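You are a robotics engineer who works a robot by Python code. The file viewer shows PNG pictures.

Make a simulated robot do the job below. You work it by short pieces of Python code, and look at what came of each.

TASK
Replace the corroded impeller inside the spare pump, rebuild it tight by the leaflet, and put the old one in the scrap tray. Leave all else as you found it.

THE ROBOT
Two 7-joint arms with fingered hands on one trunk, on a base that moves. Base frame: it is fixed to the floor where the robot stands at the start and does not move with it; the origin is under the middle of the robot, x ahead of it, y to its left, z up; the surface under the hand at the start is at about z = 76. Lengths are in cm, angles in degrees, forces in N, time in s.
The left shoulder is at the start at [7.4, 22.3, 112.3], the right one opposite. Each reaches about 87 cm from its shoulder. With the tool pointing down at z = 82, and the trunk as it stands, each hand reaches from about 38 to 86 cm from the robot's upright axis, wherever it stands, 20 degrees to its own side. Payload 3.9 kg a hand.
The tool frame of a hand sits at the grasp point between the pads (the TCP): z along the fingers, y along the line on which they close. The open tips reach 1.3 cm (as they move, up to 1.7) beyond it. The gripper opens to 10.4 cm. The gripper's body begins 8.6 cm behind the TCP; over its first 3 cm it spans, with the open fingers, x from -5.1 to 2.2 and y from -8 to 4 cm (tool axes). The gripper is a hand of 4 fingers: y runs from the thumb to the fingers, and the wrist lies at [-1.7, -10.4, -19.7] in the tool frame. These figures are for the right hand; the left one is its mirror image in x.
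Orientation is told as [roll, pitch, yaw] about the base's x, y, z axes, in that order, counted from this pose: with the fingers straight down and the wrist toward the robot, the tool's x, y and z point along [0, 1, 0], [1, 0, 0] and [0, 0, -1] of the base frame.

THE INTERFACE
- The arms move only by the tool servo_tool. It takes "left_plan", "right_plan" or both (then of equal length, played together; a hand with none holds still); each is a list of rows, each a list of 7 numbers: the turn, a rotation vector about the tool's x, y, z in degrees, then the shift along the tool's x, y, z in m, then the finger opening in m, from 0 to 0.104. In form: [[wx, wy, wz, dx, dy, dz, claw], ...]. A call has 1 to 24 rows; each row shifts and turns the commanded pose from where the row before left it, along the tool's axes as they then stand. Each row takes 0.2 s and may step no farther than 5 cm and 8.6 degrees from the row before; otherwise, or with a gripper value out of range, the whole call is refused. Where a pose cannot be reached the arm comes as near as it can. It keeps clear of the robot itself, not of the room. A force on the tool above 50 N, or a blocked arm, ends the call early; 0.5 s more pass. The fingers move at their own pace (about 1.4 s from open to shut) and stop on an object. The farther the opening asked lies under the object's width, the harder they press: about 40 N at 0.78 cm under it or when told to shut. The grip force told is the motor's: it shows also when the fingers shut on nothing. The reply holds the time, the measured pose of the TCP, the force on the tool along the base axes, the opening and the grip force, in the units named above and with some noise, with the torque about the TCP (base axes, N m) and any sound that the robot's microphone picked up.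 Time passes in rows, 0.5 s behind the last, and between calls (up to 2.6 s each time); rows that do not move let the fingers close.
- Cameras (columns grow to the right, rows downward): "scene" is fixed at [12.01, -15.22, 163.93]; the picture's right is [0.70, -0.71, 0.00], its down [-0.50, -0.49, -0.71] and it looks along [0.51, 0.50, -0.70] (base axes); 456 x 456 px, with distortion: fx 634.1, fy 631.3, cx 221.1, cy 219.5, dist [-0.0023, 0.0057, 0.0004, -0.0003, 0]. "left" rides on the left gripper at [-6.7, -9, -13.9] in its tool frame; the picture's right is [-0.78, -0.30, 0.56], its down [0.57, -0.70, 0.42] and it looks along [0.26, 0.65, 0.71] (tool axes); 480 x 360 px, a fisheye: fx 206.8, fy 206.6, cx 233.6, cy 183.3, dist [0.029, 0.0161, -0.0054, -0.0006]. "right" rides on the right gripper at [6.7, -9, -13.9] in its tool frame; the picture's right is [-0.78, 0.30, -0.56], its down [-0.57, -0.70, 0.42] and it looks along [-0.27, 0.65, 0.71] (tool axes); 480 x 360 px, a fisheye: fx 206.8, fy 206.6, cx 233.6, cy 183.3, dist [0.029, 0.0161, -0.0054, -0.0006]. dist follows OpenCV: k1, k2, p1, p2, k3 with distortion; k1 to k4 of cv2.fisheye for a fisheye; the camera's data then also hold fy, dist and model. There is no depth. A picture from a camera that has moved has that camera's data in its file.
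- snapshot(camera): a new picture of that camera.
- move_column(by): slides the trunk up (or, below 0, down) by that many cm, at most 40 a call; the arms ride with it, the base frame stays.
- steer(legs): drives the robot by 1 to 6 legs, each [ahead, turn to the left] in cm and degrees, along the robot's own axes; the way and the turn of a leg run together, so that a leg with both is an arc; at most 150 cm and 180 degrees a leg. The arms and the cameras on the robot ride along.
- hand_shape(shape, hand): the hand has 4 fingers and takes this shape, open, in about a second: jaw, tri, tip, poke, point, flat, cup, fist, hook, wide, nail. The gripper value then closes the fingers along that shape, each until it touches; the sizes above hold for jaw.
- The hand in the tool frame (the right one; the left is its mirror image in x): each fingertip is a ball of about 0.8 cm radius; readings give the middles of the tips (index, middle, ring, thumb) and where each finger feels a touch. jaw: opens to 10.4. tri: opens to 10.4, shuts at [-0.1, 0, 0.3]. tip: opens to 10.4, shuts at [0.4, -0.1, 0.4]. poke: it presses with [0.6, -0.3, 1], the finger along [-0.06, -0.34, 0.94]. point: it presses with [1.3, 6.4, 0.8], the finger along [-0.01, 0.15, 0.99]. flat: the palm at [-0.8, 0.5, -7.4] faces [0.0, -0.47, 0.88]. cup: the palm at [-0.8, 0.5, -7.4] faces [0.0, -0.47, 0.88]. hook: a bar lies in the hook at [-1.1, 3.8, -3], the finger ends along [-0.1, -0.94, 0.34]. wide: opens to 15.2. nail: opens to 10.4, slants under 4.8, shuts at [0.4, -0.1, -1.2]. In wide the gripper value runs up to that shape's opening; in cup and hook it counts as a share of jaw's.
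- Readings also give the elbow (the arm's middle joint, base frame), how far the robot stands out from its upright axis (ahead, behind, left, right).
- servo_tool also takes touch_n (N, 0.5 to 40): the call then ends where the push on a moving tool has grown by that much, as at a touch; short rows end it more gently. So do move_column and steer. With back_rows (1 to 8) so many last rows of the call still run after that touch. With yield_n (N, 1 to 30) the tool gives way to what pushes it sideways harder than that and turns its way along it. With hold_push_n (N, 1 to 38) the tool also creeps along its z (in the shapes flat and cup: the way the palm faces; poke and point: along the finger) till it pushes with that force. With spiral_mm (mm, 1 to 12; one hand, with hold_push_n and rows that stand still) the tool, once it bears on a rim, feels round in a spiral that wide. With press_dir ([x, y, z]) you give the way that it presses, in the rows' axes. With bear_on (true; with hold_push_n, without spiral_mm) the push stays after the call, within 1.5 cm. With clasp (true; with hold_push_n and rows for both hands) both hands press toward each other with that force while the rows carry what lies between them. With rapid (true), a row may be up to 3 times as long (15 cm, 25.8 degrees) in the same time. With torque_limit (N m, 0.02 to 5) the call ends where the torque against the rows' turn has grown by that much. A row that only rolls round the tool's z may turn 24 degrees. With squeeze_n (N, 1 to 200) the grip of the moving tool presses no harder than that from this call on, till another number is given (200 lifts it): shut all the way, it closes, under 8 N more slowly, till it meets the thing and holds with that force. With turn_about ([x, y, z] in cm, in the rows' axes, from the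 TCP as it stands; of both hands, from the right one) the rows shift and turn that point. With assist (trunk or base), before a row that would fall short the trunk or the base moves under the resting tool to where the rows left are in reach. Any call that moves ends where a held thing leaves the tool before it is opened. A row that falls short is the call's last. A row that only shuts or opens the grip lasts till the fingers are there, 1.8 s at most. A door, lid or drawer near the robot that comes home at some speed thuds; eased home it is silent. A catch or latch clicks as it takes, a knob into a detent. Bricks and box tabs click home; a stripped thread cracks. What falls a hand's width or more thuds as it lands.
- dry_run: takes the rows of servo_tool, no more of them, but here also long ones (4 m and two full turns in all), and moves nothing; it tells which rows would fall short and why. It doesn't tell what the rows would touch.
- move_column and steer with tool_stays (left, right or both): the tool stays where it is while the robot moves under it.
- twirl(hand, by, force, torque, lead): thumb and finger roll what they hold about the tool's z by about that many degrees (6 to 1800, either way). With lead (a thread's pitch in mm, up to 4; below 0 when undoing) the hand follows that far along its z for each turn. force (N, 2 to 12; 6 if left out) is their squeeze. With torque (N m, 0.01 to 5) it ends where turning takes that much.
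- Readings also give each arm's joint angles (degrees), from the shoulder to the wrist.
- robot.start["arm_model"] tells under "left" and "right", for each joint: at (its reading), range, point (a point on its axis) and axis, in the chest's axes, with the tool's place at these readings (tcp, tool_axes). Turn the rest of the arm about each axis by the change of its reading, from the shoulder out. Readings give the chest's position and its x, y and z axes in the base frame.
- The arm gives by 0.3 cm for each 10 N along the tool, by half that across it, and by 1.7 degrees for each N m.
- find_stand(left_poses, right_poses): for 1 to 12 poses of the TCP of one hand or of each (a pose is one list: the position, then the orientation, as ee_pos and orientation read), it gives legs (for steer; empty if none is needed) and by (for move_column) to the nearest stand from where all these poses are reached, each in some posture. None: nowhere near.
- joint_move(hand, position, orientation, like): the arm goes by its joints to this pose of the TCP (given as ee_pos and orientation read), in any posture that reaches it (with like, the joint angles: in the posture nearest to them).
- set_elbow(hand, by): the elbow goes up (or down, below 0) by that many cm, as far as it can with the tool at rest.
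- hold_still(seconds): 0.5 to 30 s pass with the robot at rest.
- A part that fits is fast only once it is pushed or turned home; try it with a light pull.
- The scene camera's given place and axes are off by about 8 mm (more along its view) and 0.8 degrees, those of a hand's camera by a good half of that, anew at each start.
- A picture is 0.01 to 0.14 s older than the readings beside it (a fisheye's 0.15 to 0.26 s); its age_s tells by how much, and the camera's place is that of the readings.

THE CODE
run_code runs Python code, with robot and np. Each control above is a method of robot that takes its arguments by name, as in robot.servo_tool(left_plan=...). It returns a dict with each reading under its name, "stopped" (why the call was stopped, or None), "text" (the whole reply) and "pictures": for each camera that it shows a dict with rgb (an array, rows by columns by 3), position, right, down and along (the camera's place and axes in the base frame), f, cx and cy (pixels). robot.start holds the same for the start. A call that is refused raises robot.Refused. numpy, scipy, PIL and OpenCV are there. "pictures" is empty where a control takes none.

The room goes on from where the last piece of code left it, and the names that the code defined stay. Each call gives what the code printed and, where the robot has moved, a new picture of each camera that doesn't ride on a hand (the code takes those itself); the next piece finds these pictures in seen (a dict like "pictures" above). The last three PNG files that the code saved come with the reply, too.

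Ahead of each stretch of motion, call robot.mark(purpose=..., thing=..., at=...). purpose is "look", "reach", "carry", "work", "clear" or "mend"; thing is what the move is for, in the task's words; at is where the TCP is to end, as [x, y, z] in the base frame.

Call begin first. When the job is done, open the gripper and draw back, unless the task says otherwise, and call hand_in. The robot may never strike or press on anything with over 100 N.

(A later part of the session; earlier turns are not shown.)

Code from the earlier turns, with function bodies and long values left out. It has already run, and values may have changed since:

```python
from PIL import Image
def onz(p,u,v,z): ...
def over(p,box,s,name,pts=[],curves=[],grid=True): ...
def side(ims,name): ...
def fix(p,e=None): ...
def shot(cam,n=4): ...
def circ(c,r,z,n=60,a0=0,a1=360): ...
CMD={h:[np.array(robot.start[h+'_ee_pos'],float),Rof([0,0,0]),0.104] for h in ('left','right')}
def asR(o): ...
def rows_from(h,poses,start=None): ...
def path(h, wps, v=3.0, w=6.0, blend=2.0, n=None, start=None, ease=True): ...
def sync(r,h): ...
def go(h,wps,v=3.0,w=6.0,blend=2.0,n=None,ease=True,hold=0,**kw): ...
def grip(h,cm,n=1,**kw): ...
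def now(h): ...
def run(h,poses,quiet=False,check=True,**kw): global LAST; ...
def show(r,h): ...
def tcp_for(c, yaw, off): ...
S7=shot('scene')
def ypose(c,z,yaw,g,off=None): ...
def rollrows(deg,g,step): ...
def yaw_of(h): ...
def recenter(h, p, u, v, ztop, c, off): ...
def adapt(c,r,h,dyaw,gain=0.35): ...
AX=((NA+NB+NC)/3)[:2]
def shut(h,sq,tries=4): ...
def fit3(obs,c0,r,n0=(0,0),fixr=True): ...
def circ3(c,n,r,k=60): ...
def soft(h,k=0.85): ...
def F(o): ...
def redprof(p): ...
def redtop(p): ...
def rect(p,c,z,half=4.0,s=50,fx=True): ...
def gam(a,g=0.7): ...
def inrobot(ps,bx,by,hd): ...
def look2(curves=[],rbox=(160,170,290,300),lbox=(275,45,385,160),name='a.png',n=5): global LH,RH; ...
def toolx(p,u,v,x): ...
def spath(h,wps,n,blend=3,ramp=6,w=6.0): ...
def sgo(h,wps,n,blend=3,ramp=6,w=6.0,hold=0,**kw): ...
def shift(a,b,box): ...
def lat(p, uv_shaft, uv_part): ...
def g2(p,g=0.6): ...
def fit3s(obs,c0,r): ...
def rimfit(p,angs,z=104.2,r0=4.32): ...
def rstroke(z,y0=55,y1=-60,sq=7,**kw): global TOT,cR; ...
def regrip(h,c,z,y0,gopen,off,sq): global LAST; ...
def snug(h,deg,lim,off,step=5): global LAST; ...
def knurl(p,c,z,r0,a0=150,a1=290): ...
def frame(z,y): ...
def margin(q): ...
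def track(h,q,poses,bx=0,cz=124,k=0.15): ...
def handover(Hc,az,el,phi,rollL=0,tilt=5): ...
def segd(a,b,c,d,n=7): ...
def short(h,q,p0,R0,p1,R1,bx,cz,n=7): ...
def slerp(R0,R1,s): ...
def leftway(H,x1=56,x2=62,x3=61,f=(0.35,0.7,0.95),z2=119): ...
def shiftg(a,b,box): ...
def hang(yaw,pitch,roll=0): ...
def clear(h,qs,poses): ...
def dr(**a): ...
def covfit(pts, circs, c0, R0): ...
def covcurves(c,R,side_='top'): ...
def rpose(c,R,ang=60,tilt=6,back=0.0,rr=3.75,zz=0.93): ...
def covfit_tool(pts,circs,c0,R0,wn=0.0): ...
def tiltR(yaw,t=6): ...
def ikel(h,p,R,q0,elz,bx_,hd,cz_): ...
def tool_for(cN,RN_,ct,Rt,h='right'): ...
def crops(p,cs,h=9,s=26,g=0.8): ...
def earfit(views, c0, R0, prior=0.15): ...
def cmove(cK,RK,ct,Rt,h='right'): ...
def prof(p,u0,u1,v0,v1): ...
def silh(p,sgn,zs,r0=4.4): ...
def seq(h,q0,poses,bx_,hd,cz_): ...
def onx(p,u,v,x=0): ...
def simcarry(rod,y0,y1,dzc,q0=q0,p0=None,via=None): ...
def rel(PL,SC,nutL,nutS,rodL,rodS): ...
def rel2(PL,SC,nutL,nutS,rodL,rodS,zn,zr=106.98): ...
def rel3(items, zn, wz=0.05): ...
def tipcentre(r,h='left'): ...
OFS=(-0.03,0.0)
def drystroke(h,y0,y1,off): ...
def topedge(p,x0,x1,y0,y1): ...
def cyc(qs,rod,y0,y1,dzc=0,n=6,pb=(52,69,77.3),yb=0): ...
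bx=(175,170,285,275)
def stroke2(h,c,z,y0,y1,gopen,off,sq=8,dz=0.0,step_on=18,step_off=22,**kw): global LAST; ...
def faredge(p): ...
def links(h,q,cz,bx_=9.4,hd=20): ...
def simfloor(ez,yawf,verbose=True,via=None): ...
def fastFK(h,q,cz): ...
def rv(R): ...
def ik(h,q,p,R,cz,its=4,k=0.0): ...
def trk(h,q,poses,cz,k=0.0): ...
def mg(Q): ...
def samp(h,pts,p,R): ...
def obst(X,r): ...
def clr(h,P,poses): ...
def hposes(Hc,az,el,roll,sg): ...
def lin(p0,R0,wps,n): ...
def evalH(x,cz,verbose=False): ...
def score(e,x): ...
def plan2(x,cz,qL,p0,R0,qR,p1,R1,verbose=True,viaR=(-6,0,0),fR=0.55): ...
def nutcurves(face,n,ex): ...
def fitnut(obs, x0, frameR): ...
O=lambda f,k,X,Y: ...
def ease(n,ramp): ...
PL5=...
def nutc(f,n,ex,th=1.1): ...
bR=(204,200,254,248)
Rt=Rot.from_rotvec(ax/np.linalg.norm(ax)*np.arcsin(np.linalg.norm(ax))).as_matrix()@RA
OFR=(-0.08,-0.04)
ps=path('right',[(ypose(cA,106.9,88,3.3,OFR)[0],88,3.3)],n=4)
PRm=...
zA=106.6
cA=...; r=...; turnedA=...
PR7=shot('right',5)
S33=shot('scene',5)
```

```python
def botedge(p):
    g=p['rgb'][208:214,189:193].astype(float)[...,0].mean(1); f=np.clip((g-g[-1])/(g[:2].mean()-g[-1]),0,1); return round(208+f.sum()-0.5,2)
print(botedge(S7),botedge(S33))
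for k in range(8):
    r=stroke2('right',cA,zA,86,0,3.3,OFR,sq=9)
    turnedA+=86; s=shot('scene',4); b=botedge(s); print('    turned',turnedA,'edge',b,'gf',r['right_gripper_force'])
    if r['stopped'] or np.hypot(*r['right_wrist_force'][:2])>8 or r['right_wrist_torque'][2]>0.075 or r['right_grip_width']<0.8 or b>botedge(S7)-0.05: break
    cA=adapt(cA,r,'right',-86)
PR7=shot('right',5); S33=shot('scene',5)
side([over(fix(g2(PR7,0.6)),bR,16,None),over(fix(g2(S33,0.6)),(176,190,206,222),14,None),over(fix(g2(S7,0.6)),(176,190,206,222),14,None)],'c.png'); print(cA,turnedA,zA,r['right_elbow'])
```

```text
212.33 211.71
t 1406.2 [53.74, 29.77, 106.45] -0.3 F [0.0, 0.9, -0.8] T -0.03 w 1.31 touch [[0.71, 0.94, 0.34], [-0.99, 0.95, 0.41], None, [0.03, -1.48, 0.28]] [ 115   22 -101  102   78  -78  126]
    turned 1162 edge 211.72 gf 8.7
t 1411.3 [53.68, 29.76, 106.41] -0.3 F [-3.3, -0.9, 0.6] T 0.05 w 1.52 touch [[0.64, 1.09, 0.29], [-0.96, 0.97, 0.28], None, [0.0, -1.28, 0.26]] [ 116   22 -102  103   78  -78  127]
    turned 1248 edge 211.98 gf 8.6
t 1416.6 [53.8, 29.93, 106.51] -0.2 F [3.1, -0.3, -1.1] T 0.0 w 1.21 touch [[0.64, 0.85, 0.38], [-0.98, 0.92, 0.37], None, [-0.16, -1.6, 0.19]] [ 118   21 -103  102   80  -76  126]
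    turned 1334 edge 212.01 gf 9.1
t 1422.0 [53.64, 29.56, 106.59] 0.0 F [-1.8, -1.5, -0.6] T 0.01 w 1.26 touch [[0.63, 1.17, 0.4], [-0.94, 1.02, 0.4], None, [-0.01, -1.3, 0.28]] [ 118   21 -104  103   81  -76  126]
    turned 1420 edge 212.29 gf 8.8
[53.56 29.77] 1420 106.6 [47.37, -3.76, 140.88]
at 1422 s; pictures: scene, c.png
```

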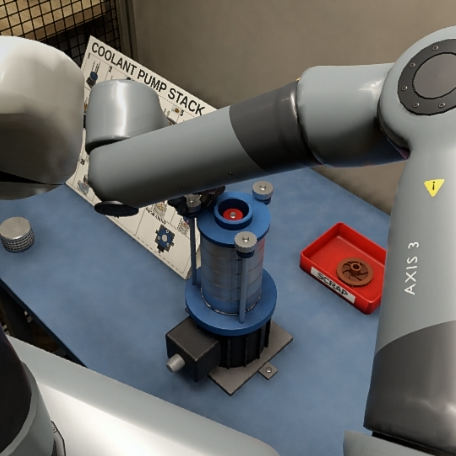

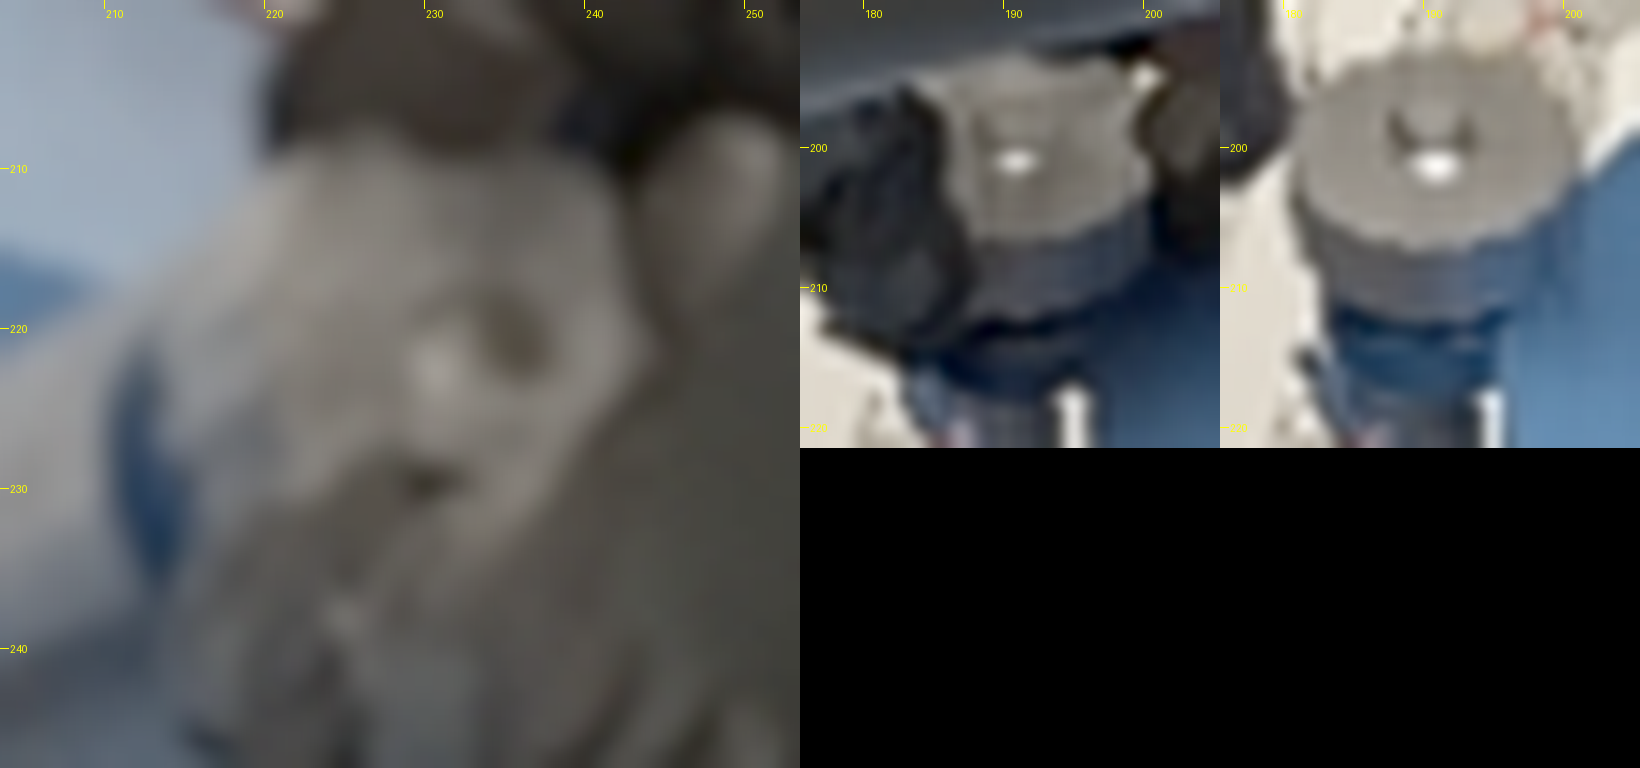

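```python
for k in range(5):
    r=stroke2('right',cA,zA,80,0,3.3,OFR,sq=13,step_on=14,torque_limit=0.12)
    turnedA+=80-yaw_of('right'); s=shot('scene',4); b=botedge(s); print('    turned',turnedA,'edge',b,'gf',r['right_gripper_force'])
    if r['stopped'] or np.hypot(*r['right_wrist_force'][:2])>8 or r['right_wrist_torque'][2]>0.085 or r['right_grip_width']<0.6: break
    cA=adapt(cA,r,'right',-80)
PR7=shot('right',5); S33=shot('scene',5)
side([over(fix(g2(PR7,0.6)),bR,16,None),over(fix(g2(S33,0.6)),(176,190,206,222),14,None),over(fix(g2(S7,0.6)),(176,190,206,222),14,None)],'c.png'); print(cA,turnedA,zA,r['right_elbow'],r['right_fingertips'])
```

```text
t 1429.2 [53.7, 29.79, 106.49] 0.0 F [0.1, -1.3, 0.0] T 0.02 w 1.8 touch [[0.53, 1.1, 0.36], [-0.83, 1.05, 0.3], None, [-0.09, -1.39, 0.18]] [ 119   21 -105  102   81  -74  127]
    turned 1500.0 edge 212.38 gf 12.9
t 1434.7 [53.65, 29.84, 106.53] 0.0 F [-0.4, -0.9, 0.3] T 0.07 w 1.98 touch [[0.5, 1.03, 0.44], [-0.83, 1.24, 0.34], None, [-0.01, -1.38, 0.19]] [ 121   20 -106  102   83  -73  127]
    turned 1580.0 edge 212.29 gf 12.2
t 1440.0 [53.75, 29.91, 106.4] 0.0 F [-0.2, 4.0, 0.4] T 0.15 w 1.62 touch [[0.59, 1.12, 0.33], [-1.02, 1.23, 0.4], None, [-0.09, -1.28, 0.24]] [ 122   20 -107  102   84  -72  127]
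    turned 1660.0 edge 212.44 gf 13.0
[53.53 29.76] 1660.0 106.6 [46.01, -3.01, 142.12] [[0.83, 1.26, 0.25], [-1.07, 1.6, 0.35], [-3.06, -0.58, -6.31], [-0.03, -1.57, 0.18]]
at 1440 s; pictures: scene, c.png
```

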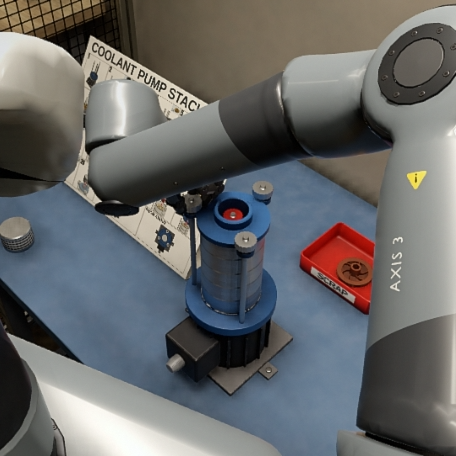

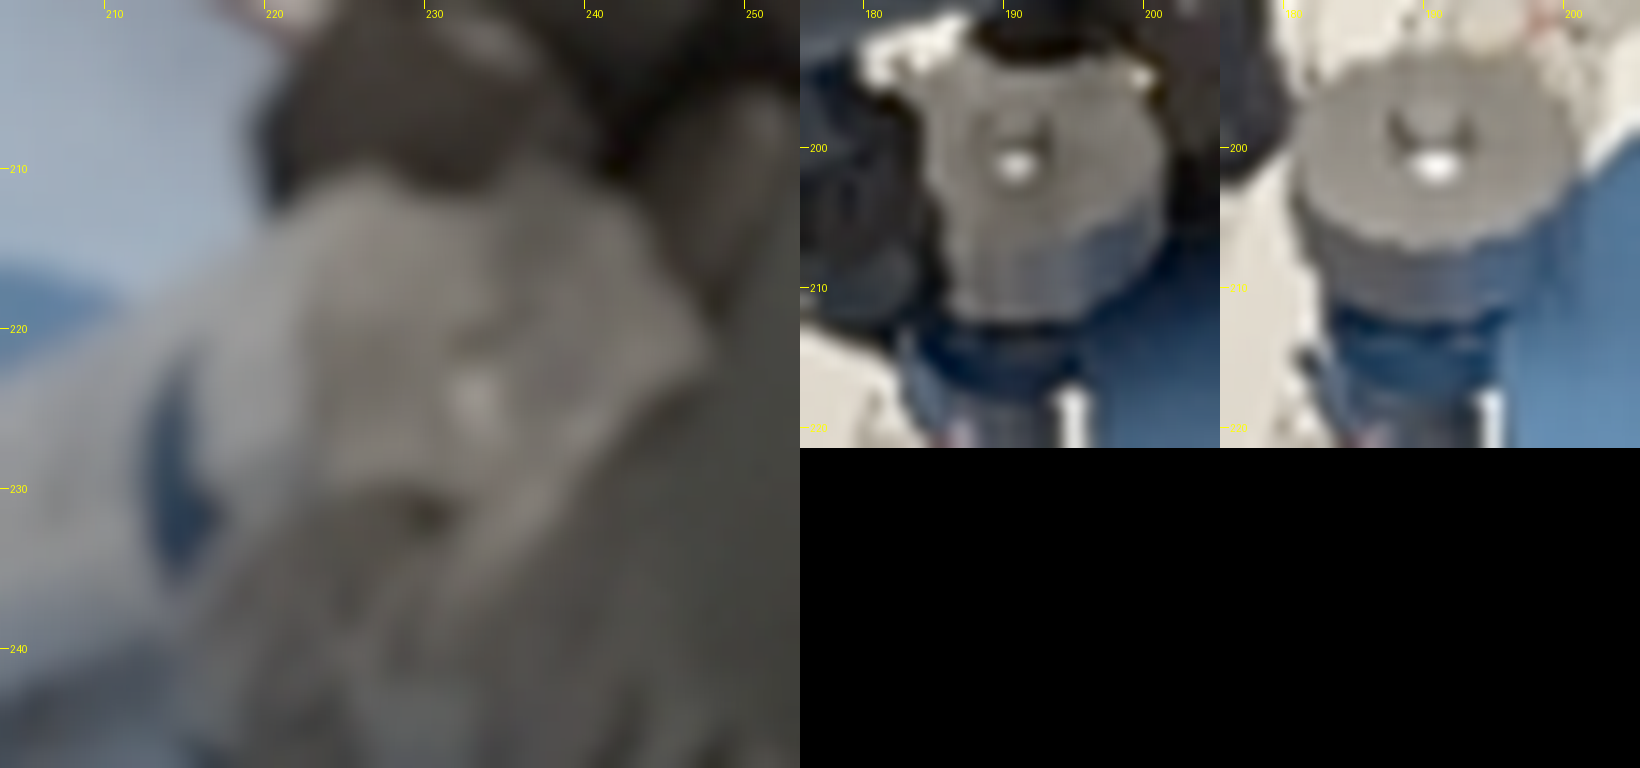

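```python
r=grip('right',3.3,quiet=True)
fx=rows_from('right',[ypose(cA,zA,0,3.3,OFR)])
rows=fx+rollrows(-72,0.033,22)+[[0,0,0,0,0,0,0.0]]+[[0,0,4.5,0,0,0,0.0]]*16
print(len(rows))
r=robot.servo_tool(right_plan=rows,turn_about=[OFR[0],OFR[1],0],torque_limit=0.26,squeeze_n=25); LAST=r
CMD['right']=list(ypose(cA,zA,0,0,OFR))
if r['stopped']: sync(r,'right')
show(r,'right'); print(r['right_fingertips'],tipcentre(r,'right'))
PR8=shot('right',5); S34=shot('scene',5)
side([over(fix(g2(PR8,0.6)),bR,16,None),over(fix(g2(S34,0.8)),bx,7.5,None)],'c.png')
```

```text
23
right t 1449.6 stop: None pos [53.67, 29.89, 106.44] ori [0.2, -0.2, 0.6] F [1.6, 2.9, 0.6] T [0.01, -0.1, 0.28] w 1.49 gf 25.1 | cmd [ 53.57  29.84 106.6 ] | settled [ 53.74  29.91 106.74] | q [ 122   21 -107  103   82  -72  127]
   > right_touch: [[0.51, 1.05, 0.32], [-0.98, 1.1, 0.43], -, [-0.09, -1.5, 0.22]]
[[0.81, 1.44, 0.25], [-1.08, 1.51, 0.33], [-2.97, -0.46, -6.51], [-0.06, -1.93, 0.18]] (array([-0.19, -0.1 ]), np.float64(1.8365465695488596))
at 1450 s; pictures: scene, c.png
```

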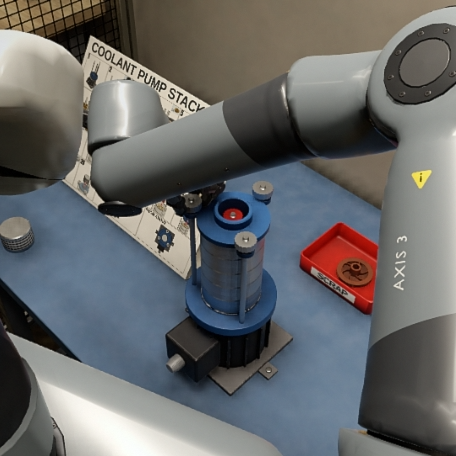

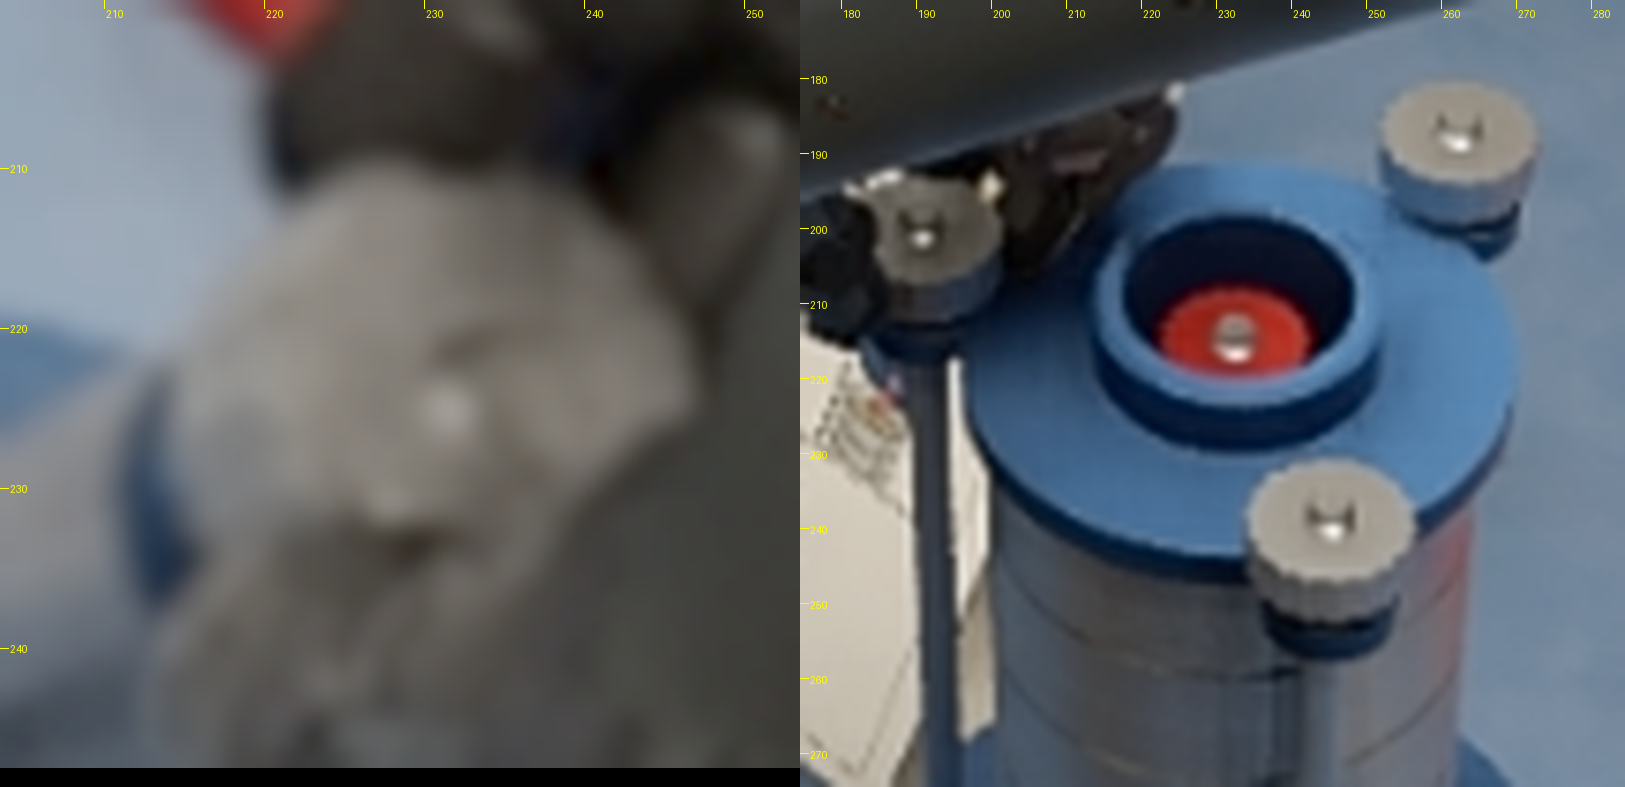

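```python
CS=onz(fix(PL5),260.9,263.7,79.85)[:2]; print(CS)
pr0=CMD['right'][0].copy()
wr=[(pr0+[0,0,5.5],2,3.6),([52,12,114],15,4),([52,-10,108],20,4)]
CMD['right'][2]=0.034
pr=spath('right',wr,20,blend=2.5,ramp=5)
yS=-5; tS=tcp_for(CS,yS,(0,-0.05))
wl=[([44,66.5,92],2,8.2),([tS[0],tS[1],83.5],yS,7.6)]
pl=spath('left',wl,20,blend=3,ramp=5)
for h,ps in (('left',pl+path('left',[([tS[0],tS[1],78.8],)],start=pl[-1])),('right',pr)):
    Q,P,E=trk(h,LAST[h+'_joint angles'],ps,125.35); print(h,'margin',mg(Q).round(),round(E,2),np.round(Q[-1]),P[-1][3])
    if h=='left': qS=Q[-1]
print(np.round([p for p,_,_ in pr[:8]],1).tolist())
print(dr(left_plan=rows_from('left',pl),right_plan=rows_from('right',pr)))
st=[np.array([tS[0],tS[1],78.9]),asR(yS),0]
wc=[([tS[0],tS[1],84],yS),([46,55,102],-12),([49,40,114],-22),([AX[0],AX[1],114],-33),([AX[0],AX[1],108.2],-33)]
Q,P,E=trk('left',qS,path('left',wc,start=st,blend=4),125.35); print('carry',mg(Q).round(),Q[:,1].max().round(),np.round(Q[-1]))
```

```text
[44.91 68.44]
left margin 30.0 0.0 [ 18.  53. -15.  61.  84. -50. -47.] [ 10.55  47.78 109.47]
right margin -24.0 0.01 [ 115.  133. -135.  168.   42.  -63.   66.] [ 26.23 -46.04 130.08]
[[53.6, 29.8, 106.9], [53.6, 29.8, 107.9], [53.6, 29.8, 109.3], [53.5, 29.5, 111.0], [53.4, 28.0, 112.2], [53.1, 24.8, 112.6], [52.9, 21.8, 113.0], [52.6, 18.7, 113.3]]
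right hand would fall short: row 11, 12, 13, 14, 15, 16, 17, 18, 19 (row 11: joint 4, 6 at its end (1 is at th
carry 16.0 79.0 [ 46.  57. -38. 124.  70. -72.  14.]
at 1452 s; pictures: scene
```

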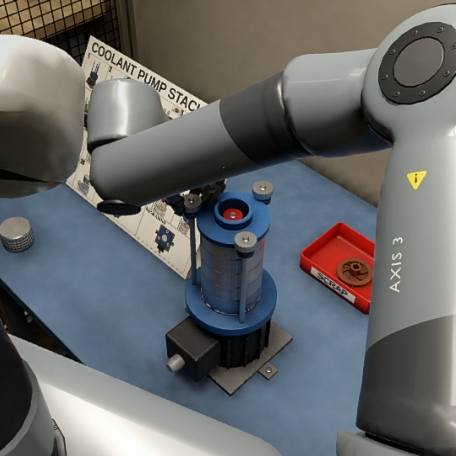

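```python
CS=np.array([44.76,68.85]); tS=tcp_for(CS,yS,(0,-0.05))
wr=[(pr0+[0,0,6],2,3.6),([60,14,113.5],10,4),([66,-10,103],20,4)]
pr=spath('right',wr,20,blend=2.5,ramp=5)
wl=[([44,66.5,92],2,8.2),([tS[0],tS[1],83],yS,7.6)]
pl=spath('left',wl,20,blend=3,ramp=5)
pr+=[pr[-1]]; pl+=[pl[-1]]
Q,P,E=trk('right',LAST['right_joint angles'],pr,125.35); print(mg(Q).round(),np.round(Q[-1]),P[-1][3],[float(clr('right',P[i:i+1],pr[i:i+1]).round(1)) for i in range(0,21,2)])
d=dr(left_plan=rows_from('left',pl),right_plan=rows_from('right',pr)); print(d)
if d=='ok' and mg(Q)>5:
    robot.mark(purpose='clear',thing='thumb nut',at=[66,-10,103])
    r=grip('right',3.4,quiet=True)
    robot.mark(purpose='reach',thing='strainer',at=[float(tS[0]),float(tS[1]),78.9])
    r=robot.servo_tool(left_plan=rows_from('left',pl),right_plan=rows_from('right',pr)); LAST=r
    CMD['left']=list(pl[-1]); CMD['right']=list(pr[-1])
    if r['stopped']: sync(r,'left'); sync(r,'right')
    show(r,'left'); show(r,'right')
    P40=shot('left',5); S35=shot('scene',8)
    side([over(fix(g2(P40,0.8)),(200,180,310,290),7,None,curves=[circ(CS,2.9,79.85)]),over(fix(g2(S35,0.8)),(175,170,285,345),4.6,None)],'c.png')
```

```text
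3.0 [ 114.  105. -137.  138.   43.  -42.   76.] [ 38.11 -41.75 136.01] [-0.7, 1.8, 4.9, 5.4, 6.0, 7.8, 12.0, 17.6, 21.1, 22.6, 22.5]
ok
at 1454 s; pictures: scene
```

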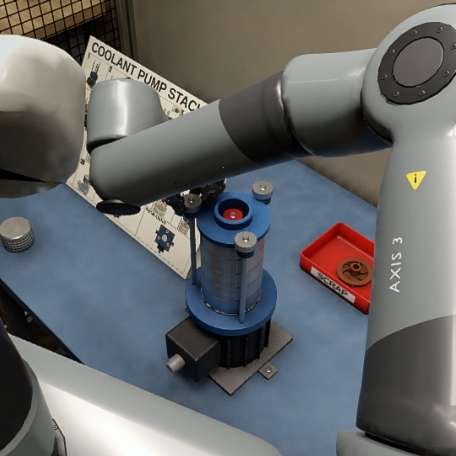

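```python
wr=[(pr0+[0,0,6],2,3.6),([64,16,113.5],8,4),([71,-6,102],15,4)]
pr=spath('right',wr,20,blend=2.5,ramp=5); pr+=[pr[-1]]
Q,P,E=trk('right',LAST['right_joint angles'],pr,125.35); print(mg(Q).round(),np.round(Q[-1]),P[-1][3],[float(clr('right',P[i:i+1],pr[i:i+1]).round(1)) for i in range(0,21,2)])
d=dr(left_plan=rows_from('left',pl),right_plan=rows_from('right',pr)); print(d)
if d=='ok' and mg(Q)>5:
    robot.mark(purpose='clear',thing='thumb nut',at=[71,-6,102])
    r=grip('right',3.4,quiet=True)
    robot.mark(purpose='reach',thing='strainer',at=[float(tS[0]),float(tS[1]),78.9])
    r=robot.servo_tool(left_plan=rows_from('left',pl),right_plan=rows_from('right',pr)); LAST=r
    CMD['left']=list(pl[-1]); CMD['right']=list(pr[-1])
    if r['stopped']: sync(r,'left'); sync(r,'right')
    show(r,'left'); show(r,'right')
    P40=shot('left',5); S35=shot('scene',8)
    side([over(fix(g2(P40,0.8)),(200,180,310,290),7,None,curves=[circ(CS,2.9,79.85)]),over(fix(g2(S35,0.8)),(175,170,285,345),4.6,None)],'c.png')
```

```text
14.0 [ 111.   88. -133.  127.   45.  -41.   89.] [ 44.32 -36.35 138.01] [-0.7, 1.7, 4.9, 5.3, 5.9, 7.2, 10.7, 14.4, 16.7, 18.2, 18.5]
ok
left t 1462.5 stop: None pos [44.84, 68.53, 82.94] ori [-0.6, 0.0, -5.2] F [0.3, 0.2, 0.2] T [0.0, -0.01, -0.01] w 7.44 gf 0.0 | cmd [44.81 68.85 83.  ] | settled [44.92 68.63 82.79] | q [ 16  57 -12  68  84 -54 -42]
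right t 1462.5 stop: None pos [70.9, -5.99, 101.95] ori [0.0, 0.0, 14.6] F [-0.2, -0.6, -0.7] T [0.02, -0.01, 0.0] w 3.96 gf 0.0 | cmd [ 71.  -6. 102.] | settled [ 70.82  -5.9  102.03] | q [ 101   90 -122  128   45  -44   86]
at 1463 s; pictures: scene, c.png
```

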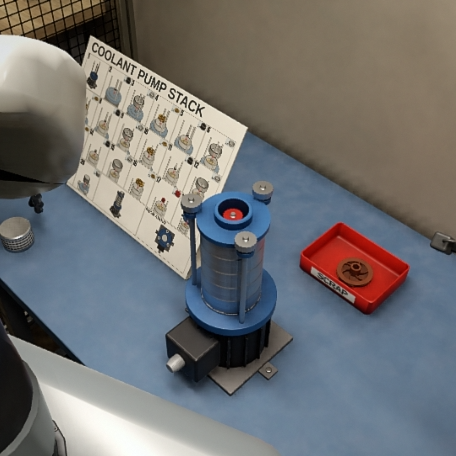

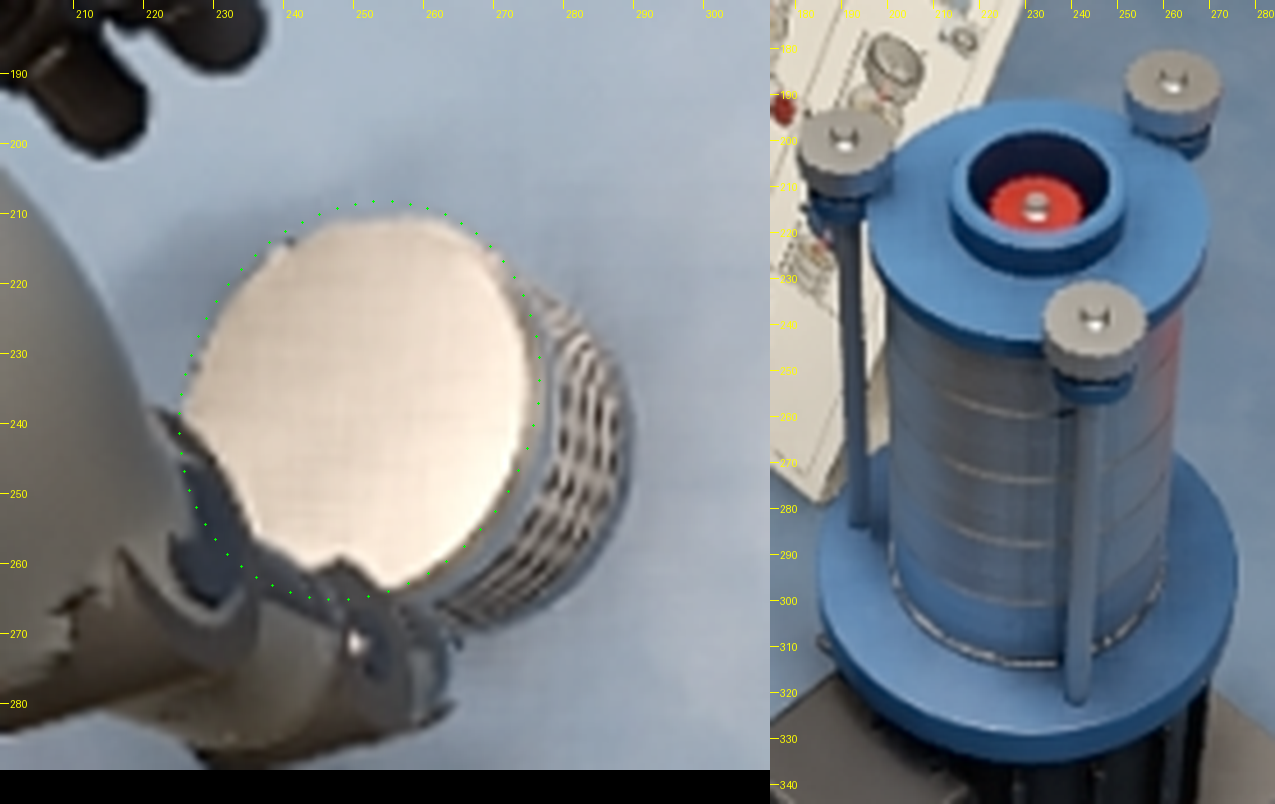

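```python
soft('left'); recenter('left',P40,249.8,237.6,79.85,CS,OFS)
tS=tcp_for(CS,yS,(0,0))
r=go('left',[([tS[0],tS[1],81.3],yS,7.4),([tS[0],tS[1],78.85],yS,7.4)],v=0.6,blend=0.3,touch_n=3)
if not r['stopped']:
    r=shut('left',15); print(tipcentre(r))
P41=shot('left',5)
over(fix(g2(P41,0.8)),(190,170,300,280),7,'c.png',curves=[circ(CS,2.9,79.85)])
```

```text
in tool [ 0.27 -0.34  3.01] tcp by sight [45.07 68.55] cmd [44.87 68.62 82.89] read [44.84, 68.53, 82.94]
left t 1464.9 stop: None pos [44.73, 69.05, 78.88] ori [-0.1, -0.3, -5.3] F [0.3, -0.4, 0.0] T [0.0, 0.0, 0.0] w 7.32 gf 0.0 | cmd [44.76 68.85 78.85] | settled [44.77 68.9  78.88] | q [ 18  53 -13  59  84 -51 -49]
left t 1466.4 stop: None pos [44.71, 69.05, 78.87] ori [-0.1, -0.3, -5.3] F [0.6, 0.2, -0.1] T [0.0, -0.01, -0.01] w 5.13 gf 15.5 | cmd [44.76 68.85 78.85] | settled [44.75 68.91 78.87] | q [ 18  53 -13  59  84 -51 -49]
   > left_mean force: [-0.03, 0.13, 0.02]
   > left_touch: [[-0.88, 2.94, 0.34], [1.07, 2.87, 0.35], -, [-0.05, -2.79, 0.32]]
   tips [[-1.0, 3.48, 0.41], [1.09, 3.45, 0.38], [2.95, -0.66, -5.71], [0.03, -3.35, 0.25]]
(array([-0.  ,  0.14]), np.float64(3.487878195669355))
at 1466 s; pictures: scene, c.png
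```

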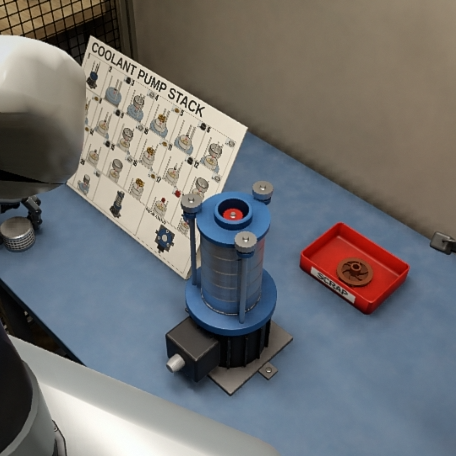

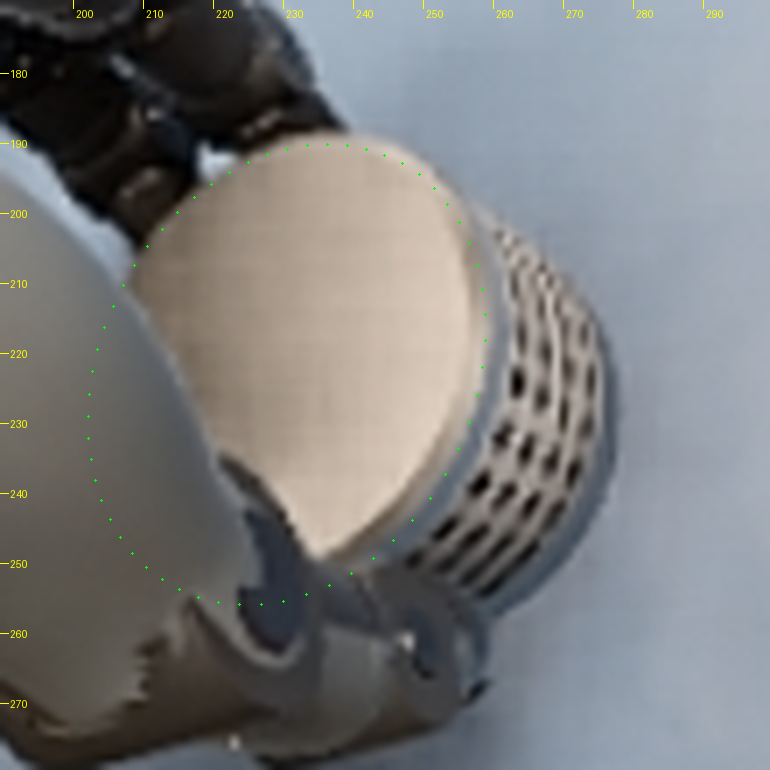

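```python
soft('left'); p=CMD['left'][0].copy(); OFT=(0,0.14)
tP=tcp_for(AX,-33,OFT)
wc=[(p+[0,0,4],yS),([46,56,101],-12),([49,41,114],-22),([tP[0]-1,tP[1]+2,114],-32),([tP[0],tP[1],112],-33),([tP[0],tP[1],110.4],-33)]
ps=spath('left',wc,23,blend=2.5,ramp=5); ps+=[ps[-1]]
Q,P,E=trk('left',LAST['left_joint angles'],ps,125.35); rows=np.array(rows_from('left',ps))
print(mg(Q).round(),Q[:,1].max().round(),np.linalg.norm(rows[:,3:6],axis=1).max().round(3),np.round([q[0] for q in ps[12:]],1).tolist())
robot.mark(purpose='carry',thing='strainer',at=[float(tP[0]),float(tP[1]),108.1])
r=run('left',ps)
P42=shot('left',5); S36=shot('scene',5)
side([over(fix(g2(P42,0.8)),(200,170,320,290),6.5,None),over(fix(g2(S36,0.8)),(195,150,275,245),8.5,None)],'c.png'); print(tipcentre(r))
```

```text
17.0 77.0 0.038 [[47.9, 46.5, 109.2], [48.5, 43.7, 111.7], [49.2, 40.8, 113.6], [50.6, 37.4, 114.0], [52.2, 33.9, 114.0], [53.7, 30.6, 114.0], [55.0, 27.8, 113.8], [55.8, 25.9, 112.9], [56.3, 25.0, 111.8], [56.4, 24.8, 110.7], [56.4, 24.8, 110.4], [56.4, 24.8, 110.4]]
left t 1468.8 stop: stopped in row 10 (left hand): the held thing left the tool; the commanded pose is now the measured one pos [45.53, 60.32, 95.4] ori [0.5, 0.1, -9.4] F [-0.5, -0.9, -1.1] T [-0.03, 0.0, -0.01] w 2.1 gf 0.0 | cmd [45.53 60.32 95.4 ] | settled [45.55 60.09 95.38] | q [  3  70  -4 101  82 -58 -20]
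   > heard: thud
   > stopped in row 10 (left hand): the held thing left the tool; the commanded pose is now the measured one
(array([0.14, 0.1 ]), np.float64(1.927448086228581))
at 1469 s; pictures: scene, c.png
```

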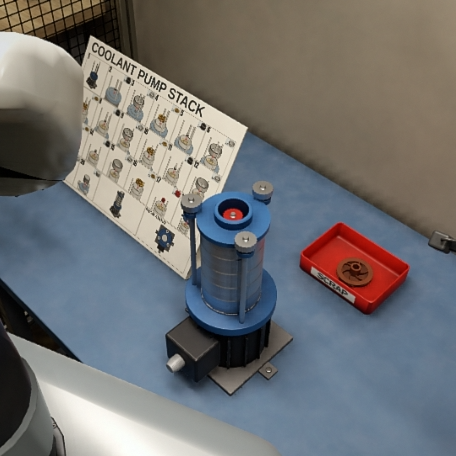

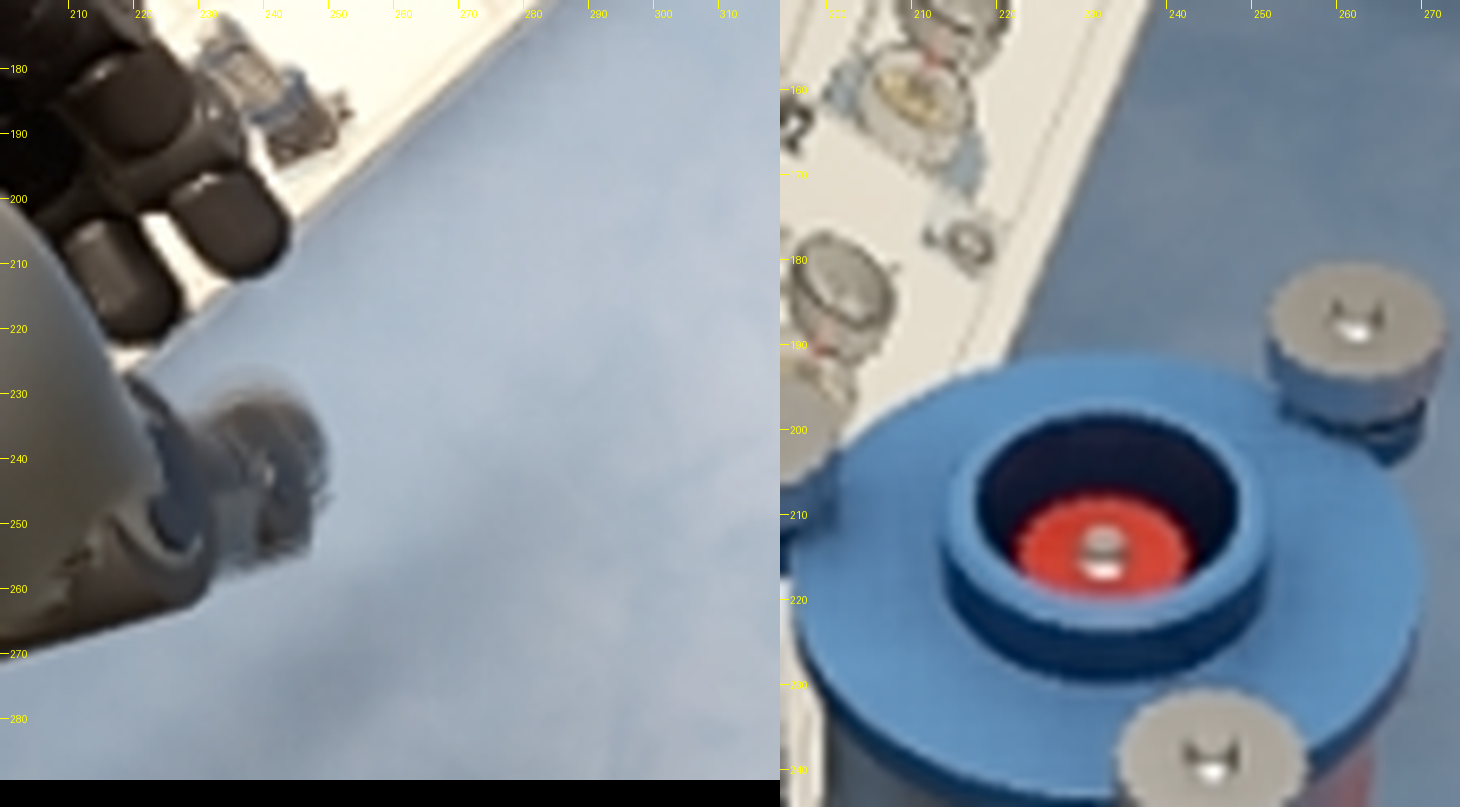

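```python
P43=shot('left',5); PR9=shot('right',4); S37=shot('scene',4)
Image.fromarray(g2(P43,0.8)['rgb']).resize((960,720),Image.LANCZOS).save('a.png')
Image.fromarray(g2(PR9,0.8)['rgb']).resize((960,720),Image.LANCZOS).save('b.png')
Image.fromarray(g2(S37,0.7)['rgb']).resize((912,912),Image.LANCZOS).save('c.png')
```

```text
at 1472 s; pictures: a.png, b.png, c.png
```

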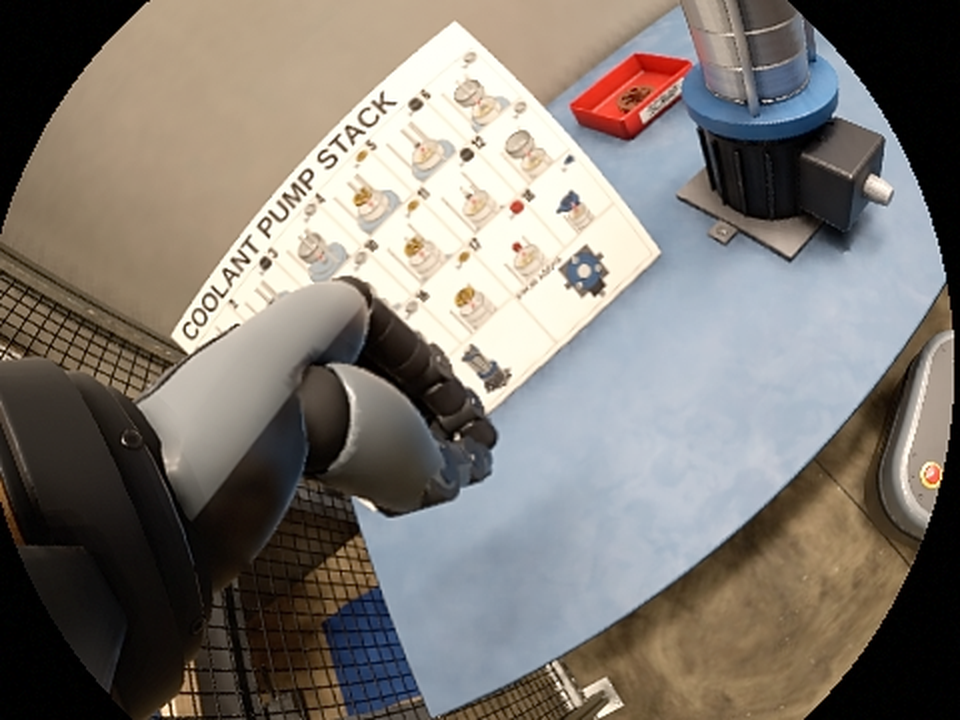

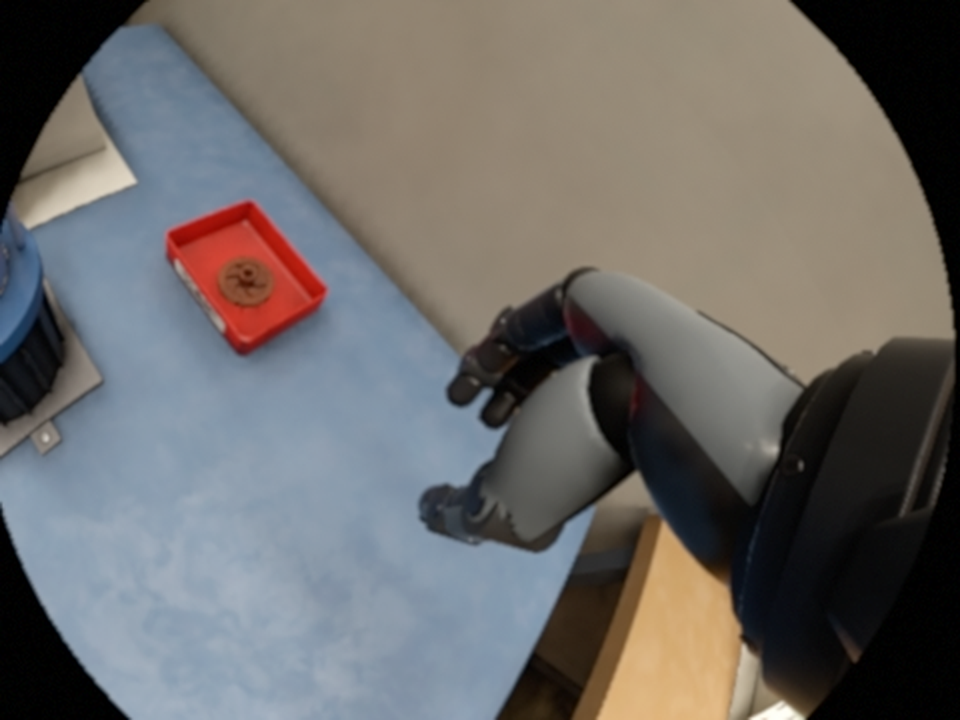

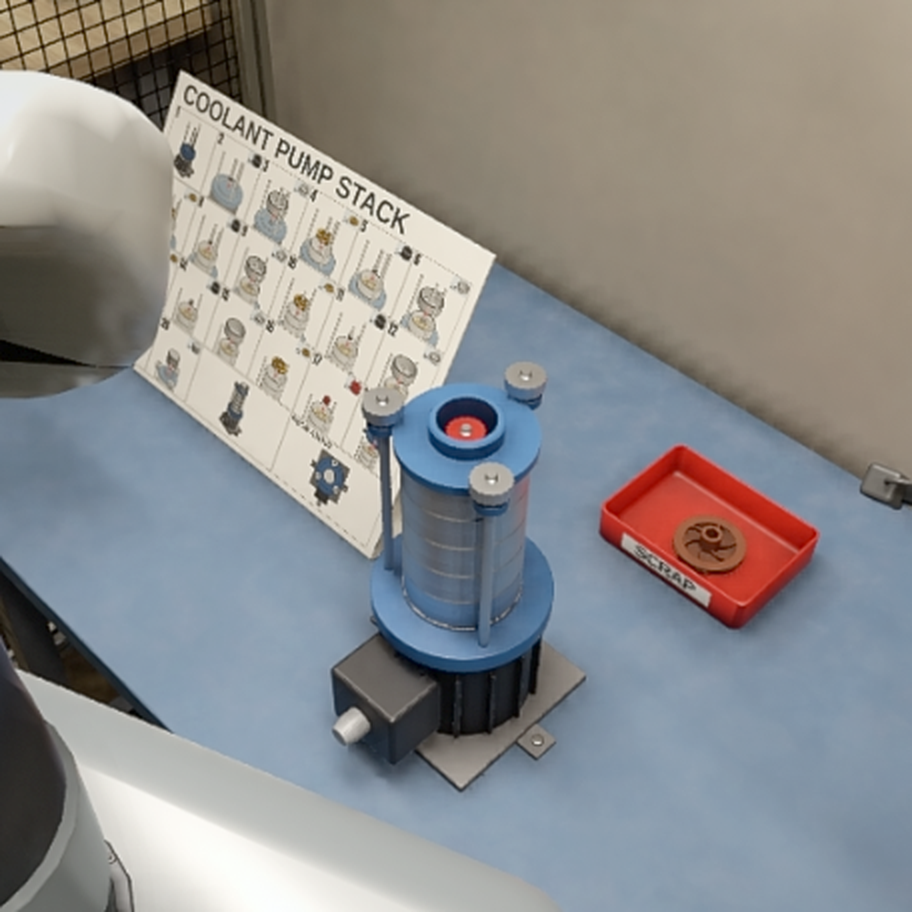

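```python
Image.fromarray(g2(P42,0.7)['rgb']).resize((960,720),Image.LANCZOS).save('a.png')
over(g2(P43,0.5),(110,220,400,360),5.5,'b.png')
print(LAST['text'])
```

```text
time: 1468.8
left_ee_pos: [45.53, 60.32, 95.4]
left_orientation: [0.5, 0.1, -9.4]
left_wrist_force: [-0.5, -0.9, -1.1]
left_wrist_torque: [-0.03, 0.0, -0.01]
left_grip_width: 2.1
left_gripper_force: 0.0
left_shape: tri
left_fingertips: [[-0.83, 1.77, 0.39], [1.02, 1.82, 0.5], [2.94, -0.74, -5.38], [0.04, -1.82, 0.35]]
left_joint angles: [3.1, 69.9, -3.8, 101.1, 81.6, -57.9, -19.9]
left_elbow: [2.7, 50.24, 115.39]
right_ee_pos: [71.05, -5.88, 101.71]
right_orientation: [-0.1, 0.1, 14.6]
right_wrist_force: [0.4, 0.0, 0.5]
right_wrist_torque: [-0.04, 0.03, -0.02]
right_grip_width: 3.96
right_gripper_force: 0.1
right_shape: tri
right_fingertips: [[0.87, 2.73, 0.32], [-1.06, 2.8, 0.37], [-3.0, -0.65, -5.33], [0.01, -2.79, 0.29]]
right_joint angles: [101.3, 89.7, -122.2, 127.7, 45.1, -44.5, 86.3]
right_elbow: [44.41, -37.42, 136.13]
left joints allow a turn about the tool's z of: [160.0, -120.0]
trunk travel left (down, up): [-70.7, 23.3]
robot x, y, heading: [9.47, -0.09, 20.1]
stands out: [62.5, 23.8, 56.4, 54.9]
chest position: [9.21, 0.21, 125.57]
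chest axes: [[0.9396, 0.3423, -0.0012], [-0.3423, 0.9396, -0.0015], [0.0006, 0.0018, 1.0]]
heard: thud
stopped in row 10 (left hand): the held thing left the tool; the commanded pose is now the measured one
at 1472 s; pictures: a.png, b.png
```

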